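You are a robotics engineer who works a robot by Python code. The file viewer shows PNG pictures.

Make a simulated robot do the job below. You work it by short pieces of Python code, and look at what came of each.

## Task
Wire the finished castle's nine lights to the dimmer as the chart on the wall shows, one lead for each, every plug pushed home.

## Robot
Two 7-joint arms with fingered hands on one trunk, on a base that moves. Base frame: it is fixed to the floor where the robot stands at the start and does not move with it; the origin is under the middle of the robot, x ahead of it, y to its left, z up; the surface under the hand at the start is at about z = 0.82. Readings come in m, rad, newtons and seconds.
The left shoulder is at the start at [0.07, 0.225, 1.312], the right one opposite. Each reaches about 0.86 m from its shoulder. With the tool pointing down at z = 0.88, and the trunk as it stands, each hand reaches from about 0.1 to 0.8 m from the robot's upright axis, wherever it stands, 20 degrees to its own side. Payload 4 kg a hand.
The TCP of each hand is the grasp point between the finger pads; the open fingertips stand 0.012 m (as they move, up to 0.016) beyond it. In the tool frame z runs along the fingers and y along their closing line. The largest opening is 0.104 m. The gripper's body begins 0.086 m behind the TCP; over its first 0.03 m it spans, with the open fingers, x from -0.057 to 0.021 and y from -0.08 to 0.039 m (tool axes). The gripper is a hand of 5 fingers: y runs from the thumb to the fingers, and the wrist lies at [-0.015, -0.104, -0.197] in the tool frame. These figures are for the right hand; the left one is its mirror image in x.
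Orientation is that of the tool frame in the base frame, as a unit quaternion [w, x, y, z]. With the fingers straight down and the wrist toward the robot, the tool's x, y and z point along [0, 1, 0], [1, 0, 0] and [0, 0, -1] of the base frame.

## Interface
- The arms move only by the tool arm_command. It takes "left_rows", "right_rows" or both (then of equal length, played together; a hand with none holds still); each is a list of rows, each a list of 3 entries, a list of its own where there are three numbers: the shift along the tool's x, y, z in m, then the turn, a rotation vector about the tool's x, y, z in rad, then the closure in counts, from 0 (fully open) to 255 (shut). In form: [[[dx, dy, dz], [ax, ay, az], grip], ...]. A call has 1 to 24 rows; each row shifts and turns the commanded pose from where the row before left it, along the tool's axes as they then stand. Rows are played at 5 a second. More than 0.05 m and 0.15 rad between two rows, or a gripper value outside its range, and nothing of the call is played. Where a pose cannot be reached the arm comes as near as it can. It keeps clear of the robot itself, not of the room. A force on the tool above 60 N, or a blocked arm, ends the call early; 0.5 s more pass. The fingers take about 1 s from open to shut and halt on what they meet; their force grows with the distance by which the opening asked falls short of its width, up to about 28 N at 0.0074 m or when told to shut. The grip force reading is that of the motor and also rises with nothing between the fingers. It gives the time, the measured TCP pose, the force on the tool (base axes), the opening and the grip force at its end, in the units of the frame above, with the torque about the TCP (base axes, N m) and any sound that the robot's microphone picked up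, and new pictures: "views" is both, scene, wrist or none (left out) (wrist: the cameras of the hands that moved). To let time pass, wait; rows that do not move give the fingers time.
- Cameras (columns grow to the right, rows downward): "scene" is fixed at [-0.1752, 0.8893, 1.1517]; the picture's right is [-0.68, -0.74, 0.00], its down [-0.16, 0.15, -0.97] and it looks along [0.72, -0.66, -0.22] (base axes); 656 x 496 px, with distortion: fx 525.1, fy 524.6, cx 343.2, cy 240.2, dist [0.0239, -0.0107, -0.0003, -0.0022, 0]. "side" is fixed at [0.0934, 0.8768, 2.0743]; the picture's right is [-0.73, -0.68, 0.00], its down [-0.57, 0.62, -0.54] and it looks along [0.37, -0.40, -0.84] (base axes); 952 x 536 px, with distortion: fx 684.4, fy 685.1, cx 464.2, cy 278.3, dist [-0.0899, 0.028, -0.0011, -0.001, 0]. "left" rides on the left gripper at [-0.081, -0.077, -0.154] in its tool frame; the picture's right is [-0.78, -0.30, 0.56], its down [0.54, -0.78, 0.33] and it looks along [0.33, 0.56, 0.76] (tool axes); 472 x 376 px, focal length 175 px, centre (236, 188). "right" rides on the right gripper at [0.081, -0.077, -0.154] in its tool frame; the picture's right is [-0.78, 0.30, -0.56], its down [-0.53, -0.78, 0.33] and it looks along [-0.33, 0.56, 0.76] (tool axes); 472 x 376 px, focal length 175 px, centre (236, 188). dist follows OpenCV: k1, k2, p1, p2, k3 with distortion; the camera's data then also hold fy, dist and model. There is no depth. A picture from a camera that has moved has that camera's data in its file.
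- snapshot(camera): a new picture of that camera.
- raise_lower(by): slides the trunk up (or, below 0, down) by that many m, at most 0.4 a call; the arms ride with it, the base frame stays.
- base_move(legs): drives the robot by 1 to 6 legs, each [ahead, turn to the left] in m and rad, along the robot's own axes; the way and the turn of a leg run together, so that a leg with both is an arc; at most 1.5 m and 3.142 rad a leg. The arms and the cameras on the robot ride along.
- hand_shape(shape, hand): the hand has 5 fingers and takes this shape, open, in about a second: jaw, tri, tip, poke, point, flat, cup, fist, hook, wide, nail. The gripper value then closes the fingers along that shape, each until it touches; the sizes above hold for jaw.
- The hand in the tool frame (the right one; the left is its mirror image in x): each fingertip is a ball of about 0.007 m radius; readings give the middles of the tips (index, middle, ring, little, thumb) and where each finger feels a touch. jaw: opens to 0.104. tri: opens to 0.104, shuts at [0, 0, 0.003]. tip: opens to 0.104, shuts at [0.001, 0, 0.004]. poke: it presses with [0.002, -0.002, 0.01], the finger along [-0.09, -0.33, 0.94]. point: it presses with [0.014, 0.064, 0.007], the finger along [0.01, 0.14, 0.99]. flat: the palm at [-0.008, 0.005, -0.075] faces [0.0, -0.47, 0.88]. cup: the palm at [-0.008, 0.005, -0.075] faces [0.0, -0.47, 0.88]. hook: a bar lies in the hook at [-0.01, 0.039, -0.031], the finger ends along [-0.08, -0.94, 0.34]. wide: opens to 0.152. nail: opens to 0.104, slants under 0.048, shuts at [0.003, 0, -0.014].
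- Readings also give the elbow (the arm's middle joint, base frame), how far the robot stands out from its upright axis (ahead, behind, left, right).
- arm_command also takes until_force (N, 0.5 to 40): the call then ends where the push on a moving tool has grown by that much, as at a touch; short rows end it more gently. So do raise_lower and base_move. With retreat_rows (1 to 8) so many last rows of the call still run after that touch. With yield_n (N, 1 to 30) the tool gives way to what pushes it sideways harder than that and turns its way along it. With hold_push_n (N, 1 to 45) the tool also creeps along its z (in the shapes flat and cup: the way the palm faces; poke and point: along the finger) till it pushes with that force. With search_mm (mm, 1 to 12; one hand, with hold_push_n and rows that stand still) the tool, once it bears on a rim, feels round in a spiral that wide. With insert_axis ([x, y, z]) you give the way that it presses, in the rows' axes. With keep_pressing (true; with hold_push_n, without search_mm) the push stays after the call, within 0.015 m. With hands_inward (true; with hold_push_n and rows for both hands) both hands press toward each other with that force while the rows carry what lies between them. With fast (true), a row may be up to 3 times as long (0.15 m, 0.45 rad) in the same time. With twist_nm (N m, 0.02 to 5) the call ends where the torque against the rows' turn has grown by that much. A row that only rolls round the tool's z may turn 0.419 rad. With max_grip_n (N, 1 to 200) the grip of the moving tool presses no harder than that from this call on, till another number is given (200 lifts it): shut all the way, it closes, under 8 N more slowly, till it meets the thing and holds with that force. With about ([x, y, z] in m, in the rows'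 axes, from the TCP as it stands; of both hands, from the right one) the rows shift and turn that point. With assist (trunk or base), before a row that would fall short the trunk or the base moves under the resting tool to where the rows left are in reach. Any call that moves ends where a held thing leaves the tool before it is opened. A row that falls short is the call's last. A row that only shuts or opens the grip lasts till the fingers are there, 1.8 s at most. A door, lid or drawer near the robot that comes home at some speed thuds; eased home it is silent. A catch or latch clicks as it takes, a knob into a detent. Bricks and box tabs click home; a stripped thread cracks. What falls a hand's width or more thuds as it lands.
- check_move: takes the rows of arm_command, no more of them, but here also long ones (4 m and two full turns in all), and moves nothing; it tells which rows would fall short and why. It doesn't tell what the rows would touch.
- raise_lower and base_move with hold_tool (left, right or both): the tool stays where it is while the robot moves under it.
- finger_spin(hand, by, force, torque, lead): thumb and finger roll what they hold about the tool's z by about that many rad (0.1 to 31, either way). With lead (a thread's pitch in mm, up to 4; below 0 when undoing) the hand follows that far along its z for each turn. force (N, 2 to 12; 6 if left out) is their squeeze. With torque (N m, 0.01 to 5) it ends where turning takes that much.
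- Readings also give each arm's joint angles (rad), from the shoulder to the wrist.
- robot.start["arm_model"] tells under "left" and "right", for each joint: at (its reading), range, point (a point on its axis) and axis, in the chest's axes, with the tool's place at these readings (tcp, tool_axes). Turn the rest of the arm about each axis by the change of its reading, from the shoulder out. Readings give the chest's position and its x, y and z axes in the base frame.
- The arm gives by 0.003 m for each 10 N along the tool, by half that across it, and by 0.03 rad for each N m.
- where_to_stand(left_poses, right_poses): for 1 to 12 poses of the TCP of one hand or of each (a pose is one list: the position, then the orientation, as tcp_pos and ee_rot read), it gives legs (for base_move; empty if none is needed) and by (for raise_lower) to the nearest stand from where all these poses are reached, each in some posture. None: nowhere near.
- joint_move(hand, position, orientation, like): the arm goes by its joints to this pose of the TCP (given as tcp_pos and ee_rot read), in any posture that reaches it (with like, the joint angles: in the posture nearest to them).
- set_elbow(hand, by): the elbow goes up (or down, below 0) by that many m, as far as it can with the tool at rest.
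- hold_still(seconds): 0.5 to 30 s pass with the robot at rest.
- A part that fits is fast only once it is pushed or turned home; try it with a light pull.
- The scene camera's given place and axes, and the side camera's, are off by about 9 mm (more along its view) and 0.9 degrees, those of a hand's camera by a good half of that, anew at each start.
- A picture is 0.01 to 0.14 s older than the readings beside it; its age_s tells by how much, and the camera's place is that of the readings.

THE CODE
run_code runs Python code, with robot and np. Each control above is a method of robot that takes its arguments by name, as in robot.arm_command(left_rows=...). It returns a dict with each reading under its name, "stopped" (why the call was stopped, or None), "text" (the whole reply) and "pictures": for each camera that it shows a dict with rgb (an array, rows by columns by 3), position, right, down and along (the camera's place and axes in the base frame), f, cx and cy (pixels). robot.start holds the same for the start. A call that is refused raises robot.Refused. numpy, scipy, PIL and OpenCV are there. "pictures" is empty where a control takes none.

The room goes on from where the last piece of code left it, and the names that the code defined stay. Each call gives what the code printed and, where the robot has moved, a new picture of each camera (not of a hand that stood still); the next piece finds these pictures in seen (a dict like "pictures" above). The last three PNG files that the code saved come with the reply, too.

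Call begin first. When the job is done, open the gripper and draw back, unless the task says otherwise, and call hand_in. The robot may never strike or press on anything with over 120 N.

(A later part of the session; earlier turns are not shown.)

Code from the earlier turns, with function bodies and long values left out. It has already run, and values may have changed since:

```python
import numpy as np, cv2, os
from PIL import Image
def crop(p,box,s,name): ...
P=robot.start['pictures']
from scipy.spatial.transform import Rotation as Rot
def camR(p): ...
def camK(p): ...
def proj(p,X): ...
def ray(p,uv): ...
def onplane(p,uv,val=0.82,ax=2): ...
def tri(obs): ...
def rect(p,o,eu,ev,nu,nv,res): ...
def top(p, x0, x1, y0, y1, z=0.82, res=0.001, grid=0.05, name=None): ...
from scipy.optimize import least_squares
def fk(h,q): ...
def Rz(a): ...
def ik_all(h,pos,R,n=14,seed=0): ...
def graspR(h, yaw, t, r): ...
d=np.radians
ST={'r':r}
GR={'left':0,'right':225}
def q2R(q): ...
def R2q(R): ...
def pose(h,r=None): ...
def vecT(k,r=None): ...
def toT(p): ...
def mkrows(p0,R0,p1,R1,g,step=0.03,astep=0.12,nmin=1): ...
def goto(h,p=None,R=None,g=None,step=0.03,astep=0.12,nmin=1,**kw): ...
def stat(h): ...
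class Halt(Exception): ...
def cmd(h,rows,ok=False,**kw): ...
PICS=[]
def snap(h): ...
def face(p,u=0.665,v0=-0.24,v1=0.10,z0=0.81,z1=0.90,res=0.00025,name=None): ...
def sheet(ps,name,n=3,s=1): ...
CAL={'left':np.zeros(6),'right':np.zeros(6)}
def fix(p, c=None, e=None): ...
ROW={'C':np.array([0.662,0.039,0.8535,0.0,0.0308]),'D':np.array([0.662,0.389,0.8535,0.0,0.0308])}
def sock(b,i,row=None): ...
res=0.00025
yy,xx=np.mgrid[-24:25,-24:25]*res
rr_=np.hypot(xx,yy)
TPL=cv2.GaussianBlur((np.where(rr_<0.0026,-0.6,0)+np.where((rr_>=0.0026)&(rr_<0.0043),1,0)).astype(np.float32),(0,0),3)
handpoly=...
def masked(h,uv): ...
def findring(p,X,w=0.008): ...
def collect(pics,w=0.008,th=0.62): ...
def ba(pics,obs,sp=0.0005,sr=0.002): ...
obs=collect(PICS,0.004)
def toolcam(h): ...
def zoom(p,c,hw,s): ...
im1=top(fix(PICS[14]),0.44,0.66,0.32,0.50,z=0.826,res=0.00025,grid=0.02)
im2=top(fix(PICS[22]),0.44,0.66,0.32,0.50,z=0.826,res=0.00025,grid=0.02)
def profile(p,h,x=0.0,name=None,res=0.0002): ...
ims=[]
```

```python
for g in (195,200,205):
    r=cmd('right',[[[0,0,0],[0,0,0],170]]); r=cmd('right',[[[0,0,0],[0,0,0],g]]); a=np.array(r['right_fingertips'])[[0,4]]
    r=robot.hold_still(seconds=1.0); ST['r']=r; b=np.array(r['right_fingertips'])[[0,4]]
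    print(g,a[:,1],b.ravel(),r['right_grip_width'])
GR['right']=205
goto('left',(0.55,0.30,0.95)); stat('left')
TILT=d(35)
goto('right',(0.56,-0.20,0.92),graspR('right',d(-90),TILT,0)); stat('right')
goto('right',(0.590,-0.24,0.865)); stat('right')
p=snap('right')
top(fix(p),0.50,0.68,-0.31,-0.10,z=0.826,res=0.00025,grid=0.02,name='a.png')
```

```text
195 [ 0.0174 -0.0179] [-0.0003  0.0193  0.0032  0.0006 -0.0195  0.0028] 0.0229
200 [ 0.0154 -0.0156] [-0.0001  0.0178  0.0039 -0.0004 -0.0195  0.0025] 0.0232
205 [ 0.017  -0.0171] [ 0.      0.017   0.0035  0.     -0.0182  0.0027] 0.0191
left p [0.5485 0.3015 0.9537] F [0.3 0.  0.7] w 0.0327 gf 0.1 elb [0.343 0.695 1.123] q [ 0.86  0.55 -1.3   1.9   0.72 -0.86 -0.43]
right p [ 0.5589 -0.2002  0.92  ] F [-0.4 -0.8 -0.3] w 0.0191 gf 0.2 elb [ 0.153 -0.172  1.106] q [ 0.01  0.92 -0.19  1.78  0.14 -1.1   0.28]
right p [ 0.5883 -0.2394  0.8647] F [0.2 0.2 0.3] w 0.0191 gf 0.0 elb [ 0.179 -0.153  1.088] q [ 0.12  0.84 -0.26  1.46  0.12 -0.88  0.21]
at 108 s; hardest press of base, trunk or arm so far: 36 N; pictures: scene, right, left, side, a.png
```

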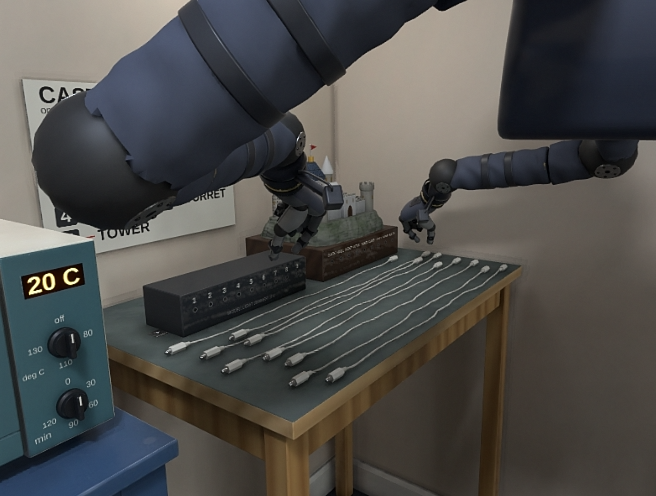

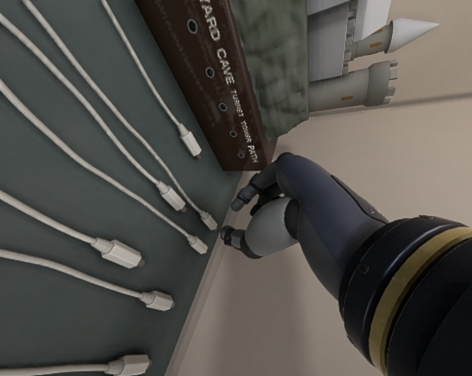

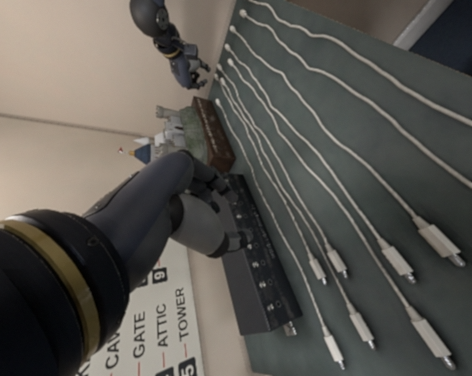

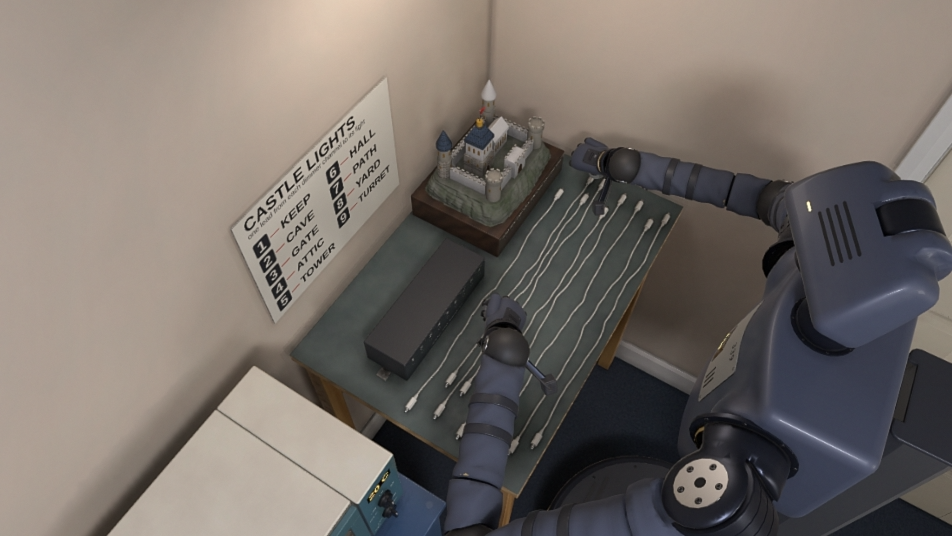

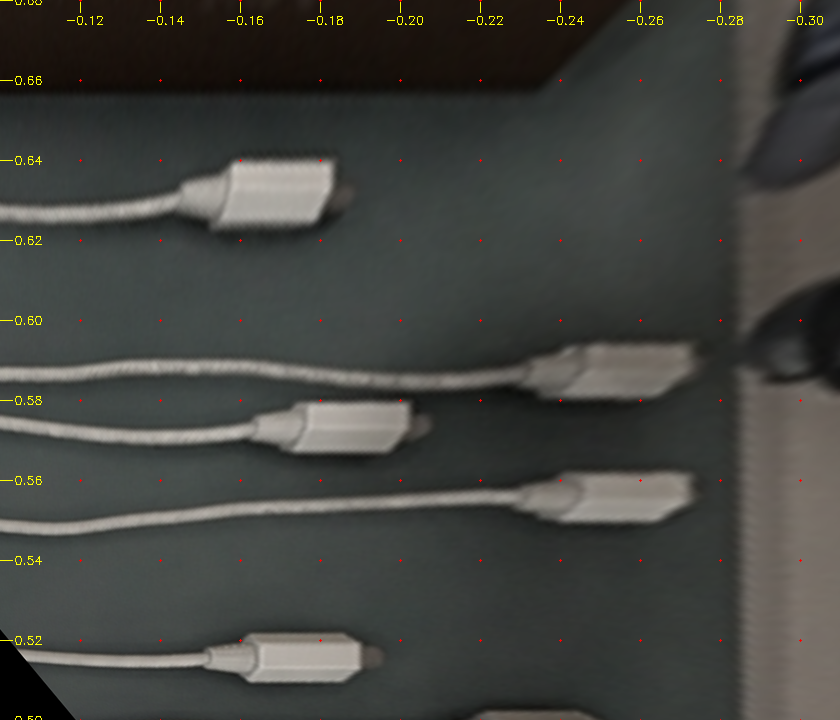

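```python
PP=np.array([0,0,0.0033])
def pinch(h):
    p,R=pose(h); return p+R@PP
def gopinch(h,X,R=None,**kw):
    R=pose(h)[1] if R is None else R
    return goto(h,np.array(X)-R@PP,R,**kw)
def rel(h,dp,n=1,rv=None,about=None,still=0,**kw):
    p,R=pose(h); rows=[]
    R1=R if rv is None else Rot.from_rotvec(rv).as_matrix()@R
    p1=p+np.array(dp,float)
    if about is not None: p1=p1+R@about-R1@about
    rows=mkrows(p,R,p1,R1,GR[h],nmin=n)+[[[0,0,0],[0,0,0],GR[h]]]*still
    return cmd(h,rows,**kw)
Rg=graspR('right',d(-90),TILT,0)
gopinch('right',(0.590,-0.253,0.842),Rg); print(pinch('right'))
gopinch('right',(0.590,-0.253,0.838),Rg); print(pinch('right'))
r=rel('right',(0,0,-0.016),n=10,until_force=2.5,ok=True); print(pinch('right')); stat('right')
print({k:v for k,v in r.items() if 'touch' in k or 'right_fing' in k})
p=snap('right'); im,m=zoom(p,(226,222),60,6); Image.fromarray(im).save('a.png')
```

```text
[ 0.5912 -0.2525  0.8418]
[ 0.5916 -0.2542  0.8377]
STOPPED right stopped in row 9 (right hand): the force on the tool changed by as much as was asked; the commanded pose now lies on the row's line, as far along as the tool got
[ 0.5906 -0.2549  0.83  ]
right p [ 0.5906 -0.253   0.8327] F [0.4 0.  0.4] w 0.0224 gf 0.1 elb [ 0.186 -0.145  1.083] q [ 0.14  0.8  -0.27  1.32  0.08 -0.77  0.21]
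{'right_fingertips': [[0.0, 0.017, 0.0035], [-0.0094, -0.0035, -0.047], [-0.0247, -0.0068, -0.0558], [-0.0376, -0.008, -0.0617], [0.0, -0.0182, 0.0027]], 'right_touch': [None, None, None, None, [0.0039, -0.0208, 0.0117]]}
at 112 s; hardest press of base, trunk or arm so far: 36 N; pictures: scene, right, side, a.png
```

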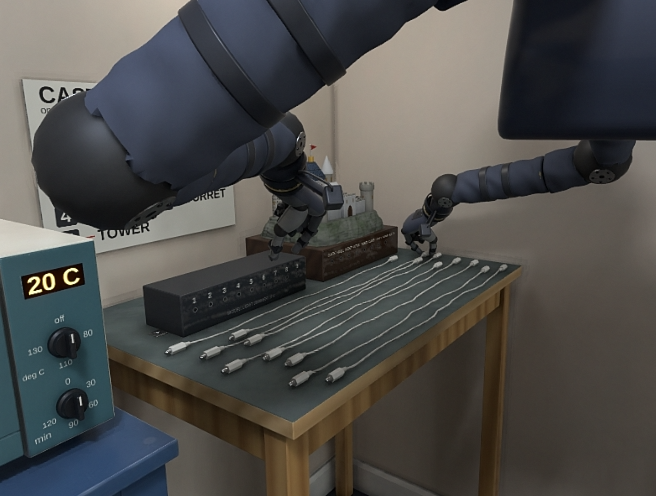

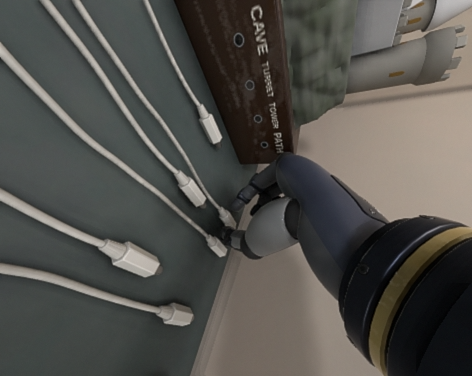

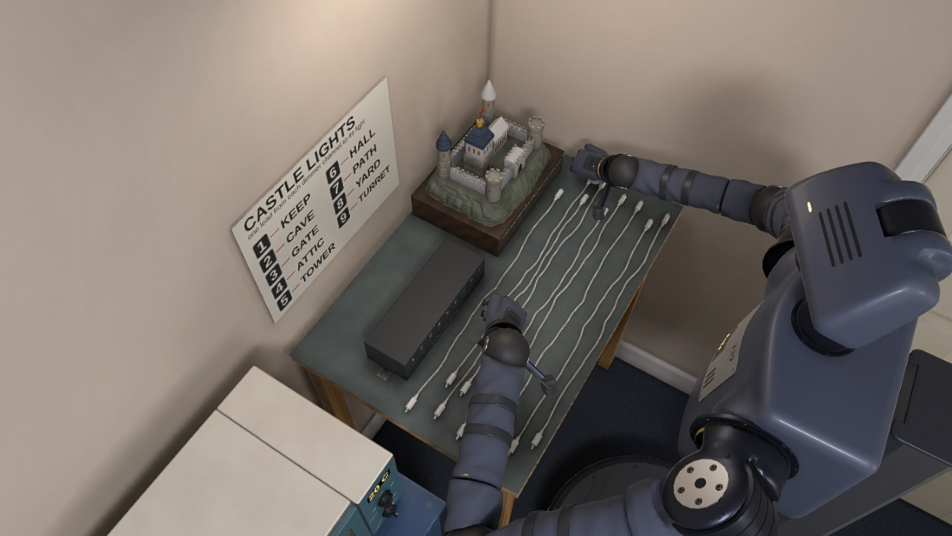

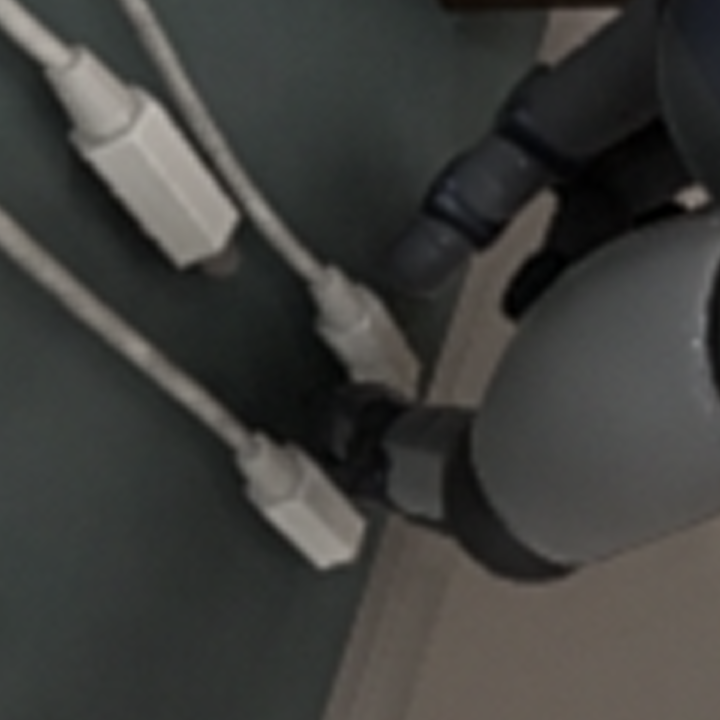

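```python
def tips(h):
    r=ST['r']; print('  tips',np.array(r[h+'_fingertips'])[[0,4]].ravel(),'w',r[h+'_grip_width'],'gf',r[h+'_grasp_force'],'touch',r.get(h+'_touch'),'F',np.round(vecT(h+'_wrist_force'),1))
GR['right']=255
r=cmd('right',[[[0,0,0],[0,0,0],255]]*3,max_grip_n=10); tips('right')
p1=snap('right')
r=rel('right',(0,0.001,0.02),n=4,ok=True); tips('right')
p2=snap('right')
Image.fromarray(np.hstack([np.clip(zoom(p,(230,218),40,8)[0]*1.5,0,255).astype(np.uint8) for p in (p1,p2)])).save('a.png')
```

```text
tips [ 0.0012  0.0111  0.0042  0.0008 -0.0114  0.0028] w 0.0057 gf 4.2 touch [[0.0031, 0.0069, 0.0058], None, None, None, [0.0018, -0.0053, 0.0052]] F [-1.  -0.1  0.7]
  tips [ 0.0012  0.0111  0.0042  0.0008 -0.0114  0.0028] w 0.0063 gf 4.4 touch [[0.0008, 0.0065, 0.0054], None, None, None, [0.001, -0.0051, 0.0055]] F [ 0.3  0.3 -1. ]
at 114 s; hardest press of base, trunk or arm so far: 36 N; pictures: scene, right, side, a.png
```

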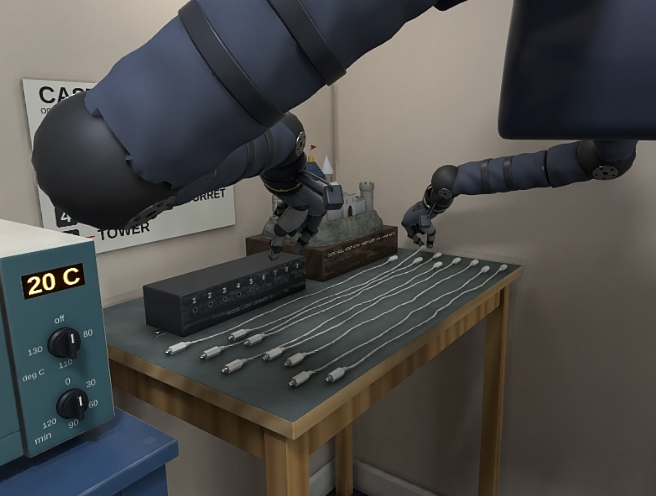

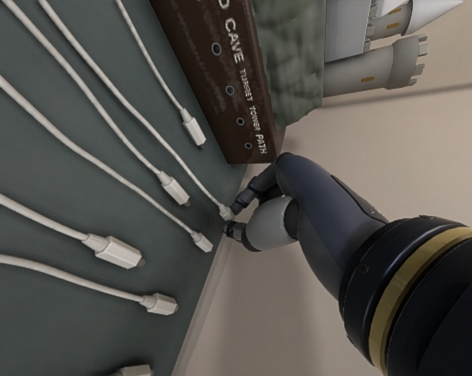

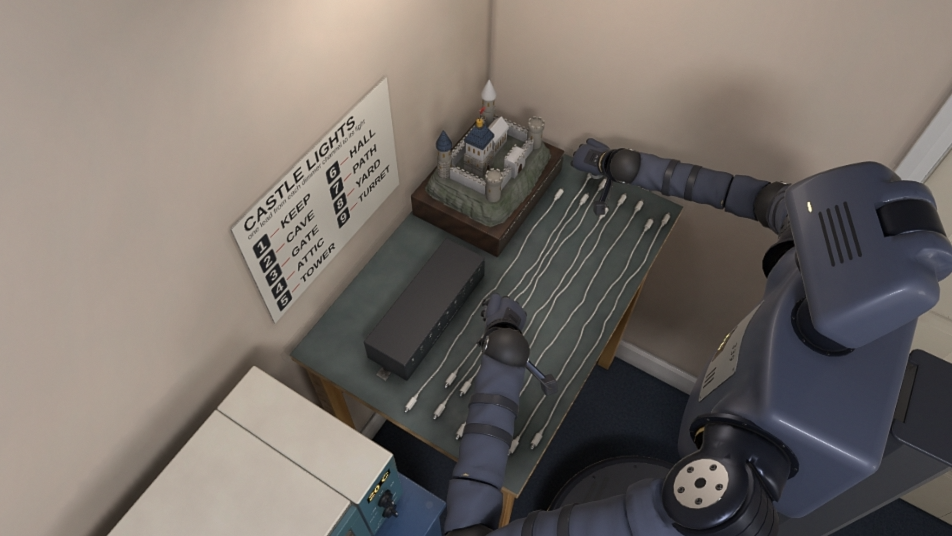

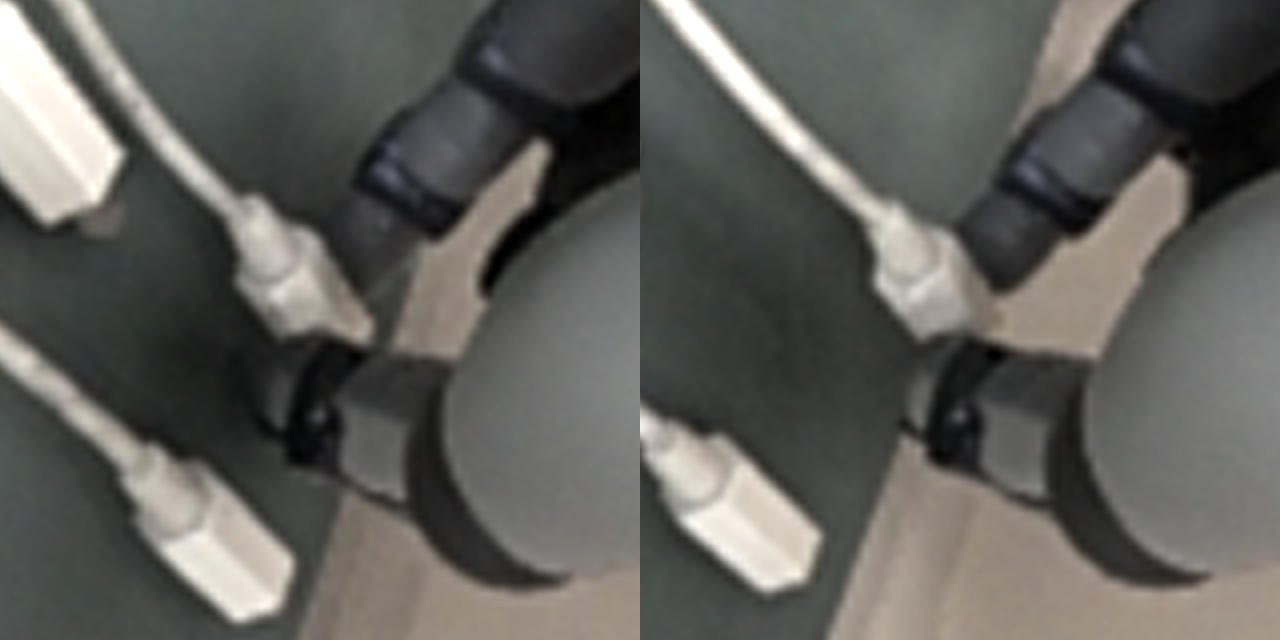

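```python
r=rel('right',(0,-0.001,-0.016),n=4,ok=True)
r=rel('right',(0,0,-0.008),n=6,until_force=2.5,ok=True); print(pinch('right')); tips('right')
p0=snap('right')
r=cmd('right',[[[0,0,0],[0,0,0],255]]*6,max_grip_n=200,ok=True); tips('right')
p1=snap('right')
r=rel('right',(0,0.001,0.02),n=4,ok=True); tips('right')
p2=snap('right')
Image.fromarray(np.hstack([np.clip(zoom(p,(230,218),30,8)[0]*1.5,0,255).astype(np.uint8) for p in (p0,p1,p2)])).save('a.png')
print(r['text'])
```

```text
STOPPED right stopped in row 6 (right hand): the force on the tool changed by as much as was asked; the commanded pose now lies on the row's line, as far along as the tool got
[ 0.5907 -0.2549  0.83  ]
  tips [ 0.0012  0.0111  0.0042  0.0001 -0.0095  0.0029] w 0.0079 gf 6.5 touch [[0.0011, 0.0055, 0.0053], None, None, None, [0.0007, -0.0055, 0.0047]] F [-1.3  0.1  0.6]
  tips [ 0.0002  0.0103  0.0044  0.0001 -0.0095  0.0029] w 0.0065 gf 12.3 touch [[0.0027, 0.0063, 0.0046], None, None, None, [0.0014, -0.0042, 0.0033]] F [-0.5 -0.3  2.1]
  tips [ 0.0002  0.0103  0.0044  0.0011 -0.0101  0.0036] w 0.0065 gf 12.0 touch [[0.0015, 0.0059, 0.0053], None, None, None, [0.0018, -0.0052, 0.0042]] F [-0.4 -0.4 -0.2]
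clock: 120.1
left_tcp_pos: [0.4813, 0.3998, 0.9537]
left_ee_rot: [-0.025, 0.961, 0.093, 0.258]
left_wrist_force: [-0.4, 0.2, -0.6]
left_torque: [0.01, 0.0, 0.0]
left_grip_width: 0.0327
left_grasp_force: 0.1
left_shape: tip
left_fingertips: [[-0.0005, 0.0241, 0.0034], [0.0095, -0.003, -0.047], [0.0257, -0.0073, -0.0549], [0.0357, -0.0081, -0.0619], [-0.0005, -0.026, 0.0032]]
left_joint angles: [0.857, 0.546, -1.304, 1.902, 0.721, -0.855, -0.426]
left_elbow: [0.2058, 0.7474, 1.1235]
right_tcp_pos: [0.6257, -0.1346, 0.8516]
right_ee_rot: [0.232, 0.609, 0.733, -0.193]
right_wrist_force: [-0.3, -0.5, -0.2]
right_torque: [-0.03, -0.01, -0.02]
right_grip_width: 0.0065
right_grasp_force: 12.0
right_shape: tip
right_fingertips: [[0.0002, 0.0103, 0.0044], [-0.008, -0.0019, -0.0585], [-0.0268, -0.0044, -0.0656], [-0.0373, -0.0051, -0.0708], [0.0011, -0.0101, 0.0036]]
right_touch: [[0.0015, 0.0059, 0.0053], -, -, -, [0.0018, -0.0052, 0.0042]]
right_joint angles: [0.133, 0.824, -0.251, 1.396, 0.108, -0.829, 0.201]
right_elbow: [0.209, -0.1114, 1.0872]
right joints allow a turn about the tool's z of: [2.269, -1.92]
trunk travel left (down, up): [-0.807, 0.133]
robot x, y, heading: [-0.0003, 0.3162, 0.208]
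stands out: [0.569, 0.27, 0.449, 0.593]
chest position: [-0.0029, 0.315, 1.3119]
chest axes: [[0.9789, 0.2041, -0.0001], [-0.2041, 0.9789, 0.0001], [0.0001, -0.0001, 1.0]]
hardest press of base, trunk or arm so far: 36 N
stops so far: 2
at 120 s; hardest press of base, trunk or arm so far: 36 N; pictures: scene, side, a.png
```

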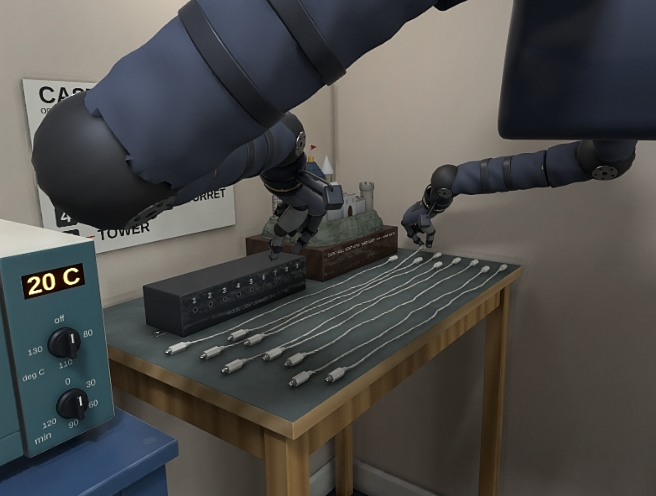

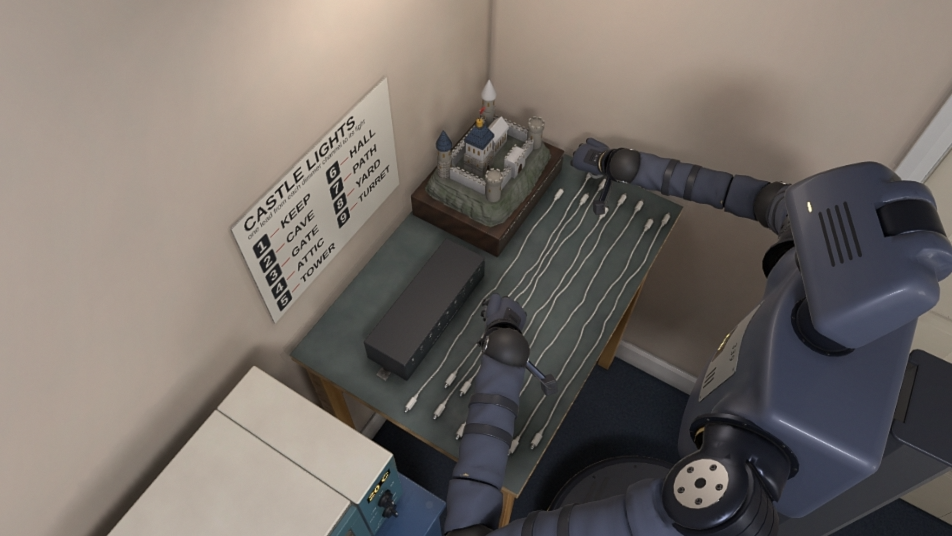

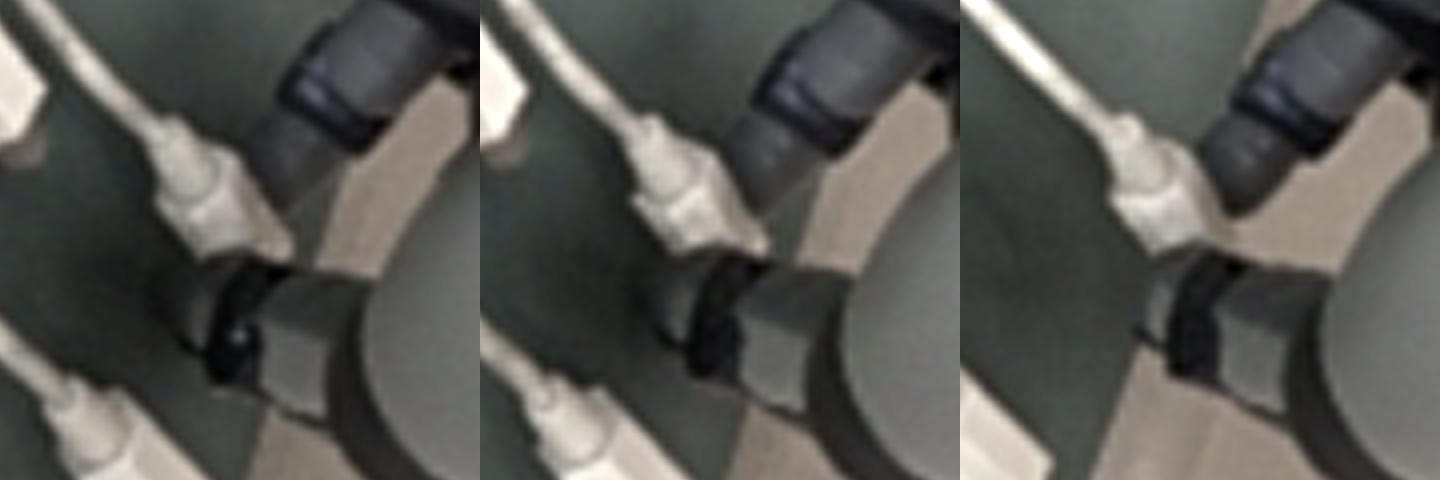

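```python
gopinch('right',(0.585,-0.22,0.90),graspR('right',d(-75),TILT,0),step=0.015,astep=0.08); tips('right')
gopinch('right',(0.59,-0.10,0.92),graspR('right',d(-25),TILT,0),step=0.015,astep=0.08); tips('right')
gopinch('right',(0.60,0.037,0.885),graspR('right',0,TILT,0),step=0.015,astep=0.08); tips('right'); stat('right')
p=snap('right'); Image.fromarray(np.clip(zoom(p,(230,218),40,8)[0]*1.5,0,255).astype(np.uint8)).save('a.png')
```

```text
tips [ 0.0002  0.0103  0.0044  0.0011 -0.0101  0.0036] w 0.0065 gf 12.6 touch [[0.0018, 0.006, 0.0052], None, None, None, [0.0018, -0.0049, 0.0034]] F [-0.6  0.   0.4]
  tips [ 0.0002  0.0103  0.0044  0.0012 -0.0082  0.0015] w 0.007 gf 13.2 touch [[0.0018, 0.0062, 0.0048], None, None, None, [0.0017, -0.0054, 0.0044]] F [-0.1  0.1 -0.3]
  tips [ 0.0002  0.0103  0.0044 -0.0007 -0.0094  0.0029] w 0.0068 gf 13.1 touch [[0.0026, 0.006, 0.0054], None, None, None, [0.0009, -0.0046, 0.0039]] F [ 0.2 -0.  -0.2]
right p [0.5966 0.0393 0.888 ] F [ 0.2 -0.  -0.2] w 0.0068 gf 13.1 elb [ 0.224 -0.183  1.149] q [ 0.43  1.02 -0.83  1.62  1.67 -0.6  -1.71]
at 128 s; hardest press of base, trunk or arm so far: 36 N; pictures: scene, right, side, a.png
```

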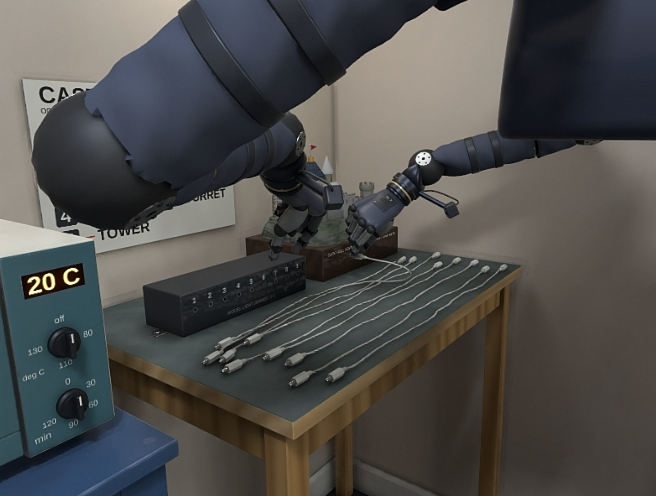

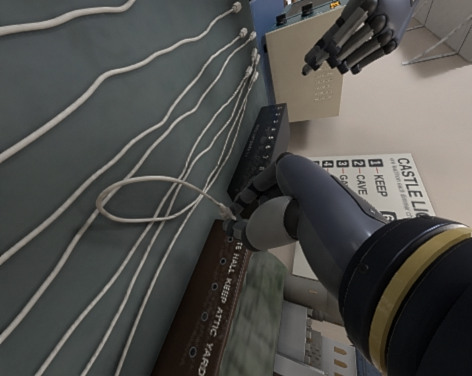

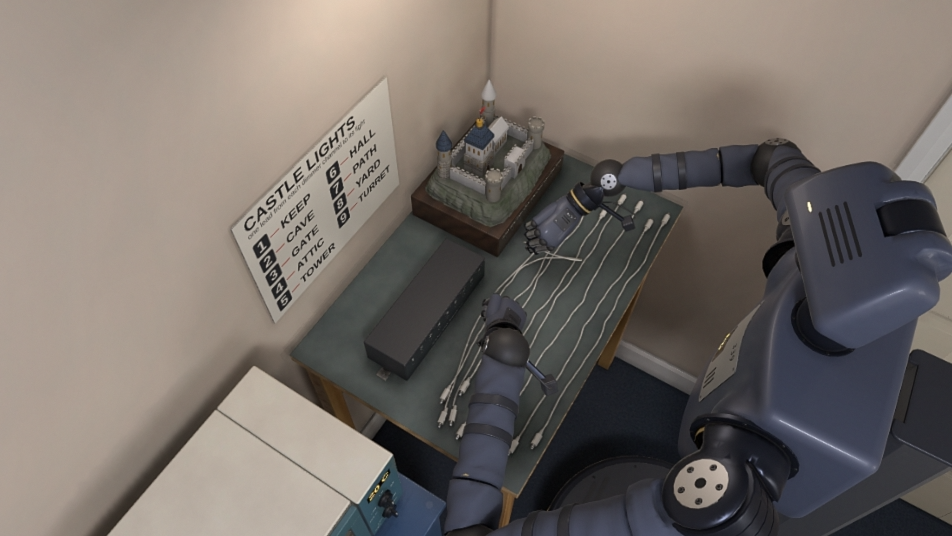

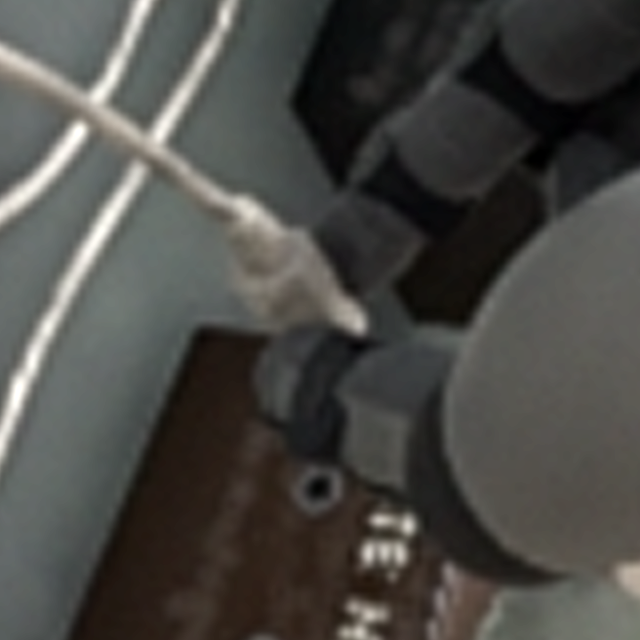

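```python
TC={h:toolcam(h) for h in ('left','right')}
def camat(h,p,R):
    q=dict(TC[h]); q['position']=p+R@q['position']
    for k in('right','down','along'): q[k]=R@TC[h][k]
    return q
tgt=np.array([0.61,0.037,0.885]); out=[]
for yaw in range(-10,100,15):
  for t in (0,15,30):
    for rr in (-45,-30,-15,0,15):
      for v in (0.15,0.18,0.21,0.24):
       for u in (0.56,0.61):
        R=graspR('left',d(yaw),d(t),d(rr)); p=np.array([u,v,0.885]); c=camat('left',p,R); uv=proj(c,tgt)
        if any(masked('left',proj(c,tgt+o)) for o in ([0,0,0],[0.03,0,0],[-0.04,0,0],[0,0,.02],[0,0,-.03])): continue
        if c['position'][2]<0.91: continue
        dv=tgt-c['position']; dist=np.linalg.norm(dv)
        su=np.linalg.norm(proj(c,tgt+[.001,0,0])-uv); sz=np.linalg.norm(proj(c,tgt+[0,0,.001])-uv)
        out.append((su*sz,yaw,t,rr,u,v,np.round(uv),np.round(c['position'],3),round(dist,3),round(su,2),round(sz,2)))
out.sort(key=lambda o:-o[0])
for o in out[:14]: print(o[1:])
p=snap('left'); top(fix(p),0.40,0.68,0.22,0.53,z=0.826,res=0.0003,grid=0.02,name='a.png')
```

```text
(95, 30, -15, 0.61, 0.18, array([344.,  94.]), array([0.517, 0.02 , 0.956]), np.float64(0.119), np.float64(1.17), np.float64(1.57))
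(95, 30, 0, 0.61, 0.18, array([348.,  96.]), array([0.539, 0.022, 0.981]), np.float64(0.121), np.float64(1.51), np.float64(1.18))
(95, 0, 15, 0.56, 0.24, array([423.,  52.]), array([0.527, 0.154, 1.061]), np.float64(0.227), np.float64(1.2), np.float64(1.2))
(80, 0, 15, 0.61, 0.24, array([411.,  56.]), array([0.556, 0.166, 1.061]), np.float64(0.224), np.float64(1.3), np.float64(1.11))
(95, 30, -30, 0.61, 0.18, array([339.,  91.]), array([0.502, 0.019, 0.926]), np.float64(0.117), np.float64(0.75), np.float64(1.83))
(95, 30, -15, 0.61, 0.15, array([305., 138.]), array([ 0.517, -0.01 ,  0.956]), np.float64(0.126), np.float64(1.04), np.float64(1.31))
(95, 30, 0, 0.61, 0.15, array([308., 138.]), array([ 0.539, -0.008,  0.981]), np.float64(0.128), np.float64(1.26), np.float64(1.06))
(95, 15, 15, 0.56, 0.21, array([372.,  32.]), array([0.523, 0.085, 1.035]), np.float64(0.18), np.float64(1.32), np.float64(1.0))
(80, 15, 0, 0.61, 0.21, array([370.,  53.]), array([0.506, 0.106, 1.017]), np.float64(0.182), np.float64(1.27), np.float64(1.03))
(80, 0, 0, 0.61, 0.24, array([407.,  66.]), array([0.512, 0.173, 1.044]), np.float64(0.231), np.float64(1.23), np.float64(1.05))
(80, 15, 15, 0.61, 0.21, array([368.,  46.]), array([0.542, 0.099, 1.035]), np.float64(0.176), np.float64(1.43), np.float64(0.9))
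(80, 15, -15, 0.61, 0.21, array([373.,  61.]), array([0.475, 0.111, 0.991]), np.float64(0.187), np.float64(1.1), np.float64(1.15))
(95, 15, -15, 0.61, 0.18, array([372., 116.]), array([0.505, 0.049, 0.991]), np.float64(0.15), np.float64(1.13), np.float64(1.11))
(95, 30, 15, 0.61, 0.18, array([351.,  97.]), array([0.566, 0.025, 1.   ]), np.float64(0.124), np.float64(1.73), np.float64(0.72))
at 133 s; hardest press of base, trunk or arm so far: 36 N; pictures: a.png
```

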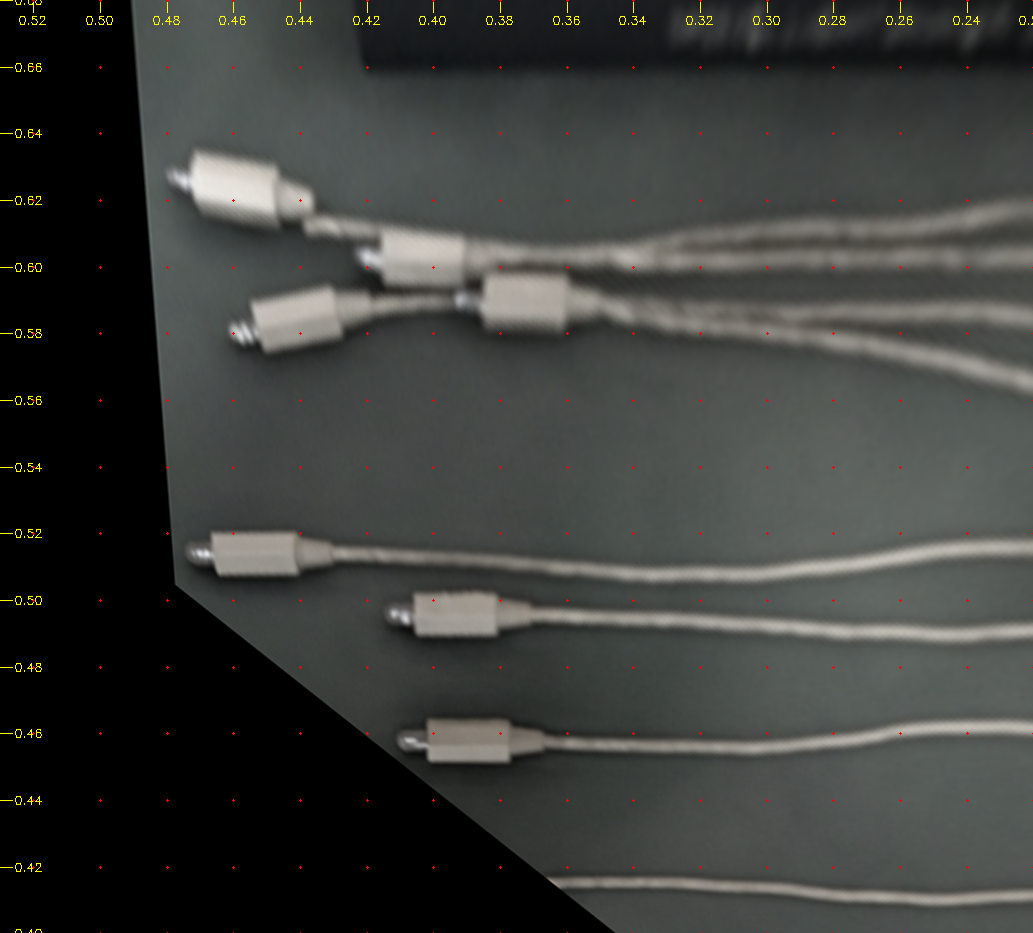

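```python
s=snap('scene'); s2=snap('side')
a=zoom(s,(260,340),80,4.5)[0]; b=zoom(P['scene'],(260,340),80,4.5)[0]
Image.fromarray(np.hstack([b,a])).save('a.png')
a=zoom(s2,(470,370),80,4.5)[0]; b=zoom(P['side'],(470,370),80,4.5)[0]
Image.fromarray(np.hstack([b,a])).save('b.png')
crop(p,(200,0,472,376),3,'c.png')
```

```text
at 138 s; hardest press of base, trunk or arm so far: 36 N; pictures: a.png, b.png, c.png
```

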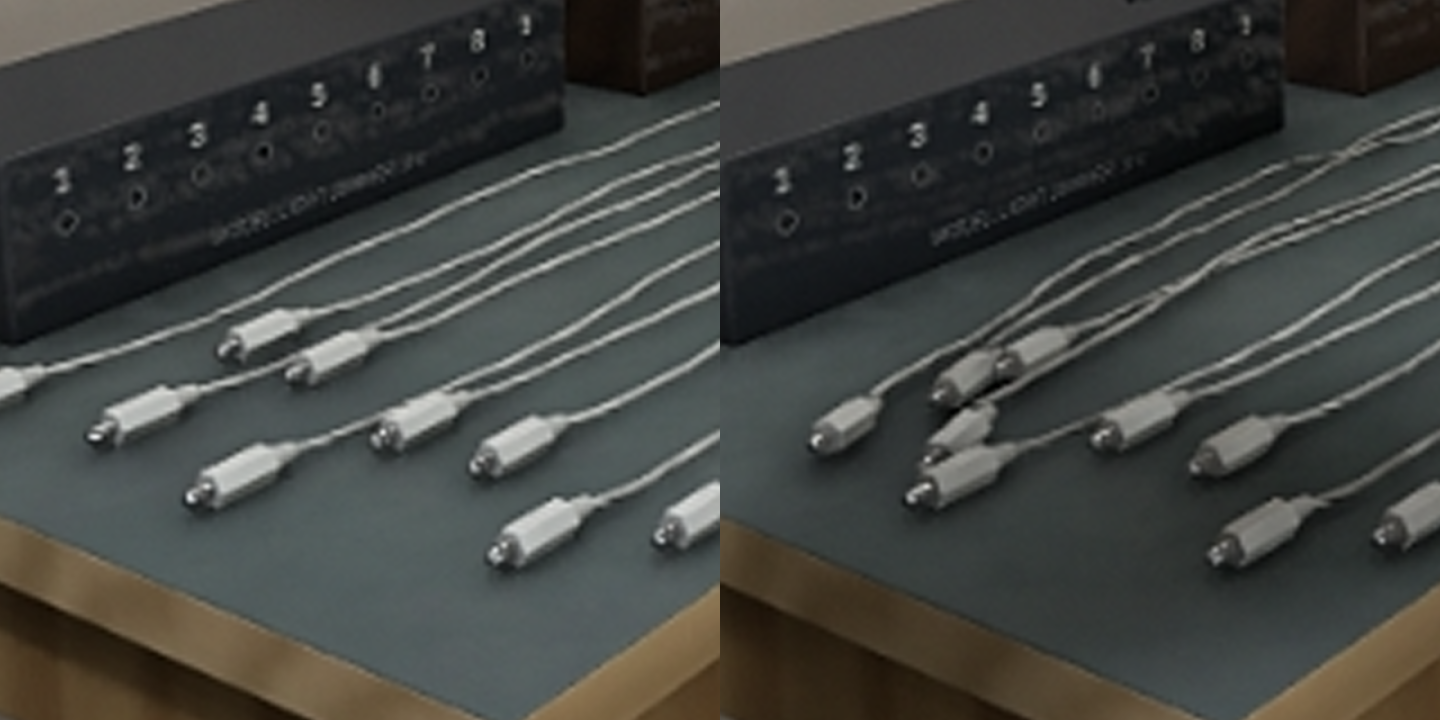

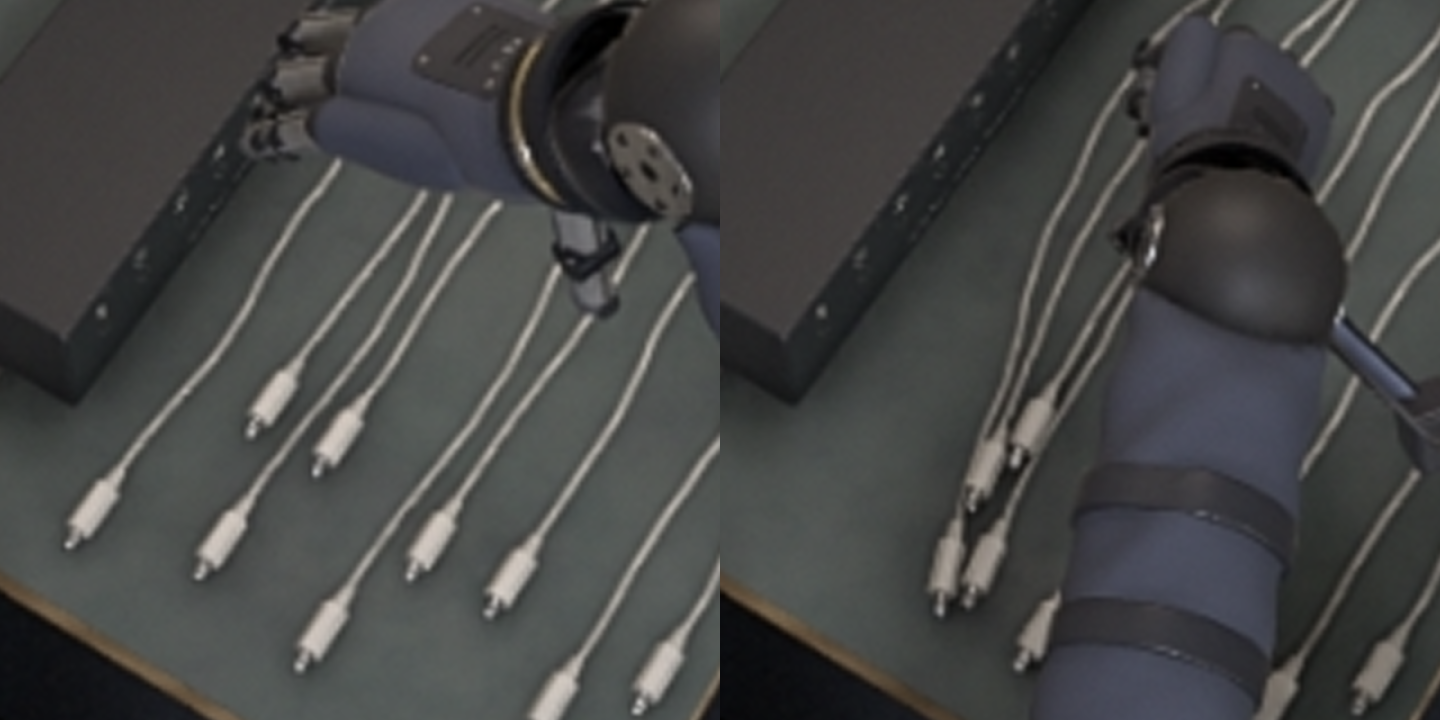

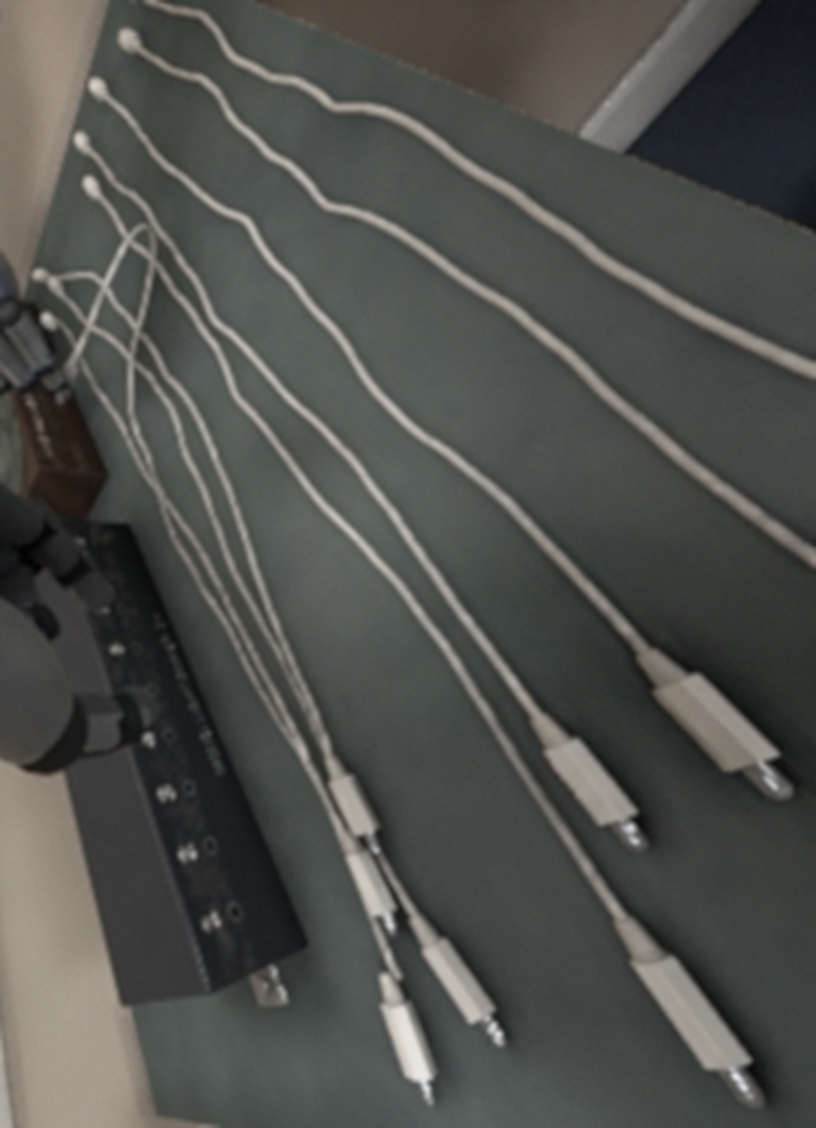

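```python
ims=[]
for k in range(3):
    p=snap('left'); s2=snap('side'); s=snap('scene')
    ims.append(np.hstack([top(fix(q),0.46,0.68,0.28,0.52,z=0.826,res=0.0005,grid=0.04) for q in (p,s2,s)]))
    r=robot.hold_still(seconds=1.0); ST['r']=r; print(r['clock'])
Image.fromarray(np.vstack(ims)).save('a.png'); tips('right')
```

```text
145.2
148.4
151.8
  tips [ 0.0047 -0.0126 -0.0041 -0.0056  0.009  -0.0032] w 0.0002 gf 27.9 touch None F [0.6 0.1 0.1]
at 152 s; hardest press of base, trunk or arm so far: 36 N; pictures: scene, right, side, a.png
```

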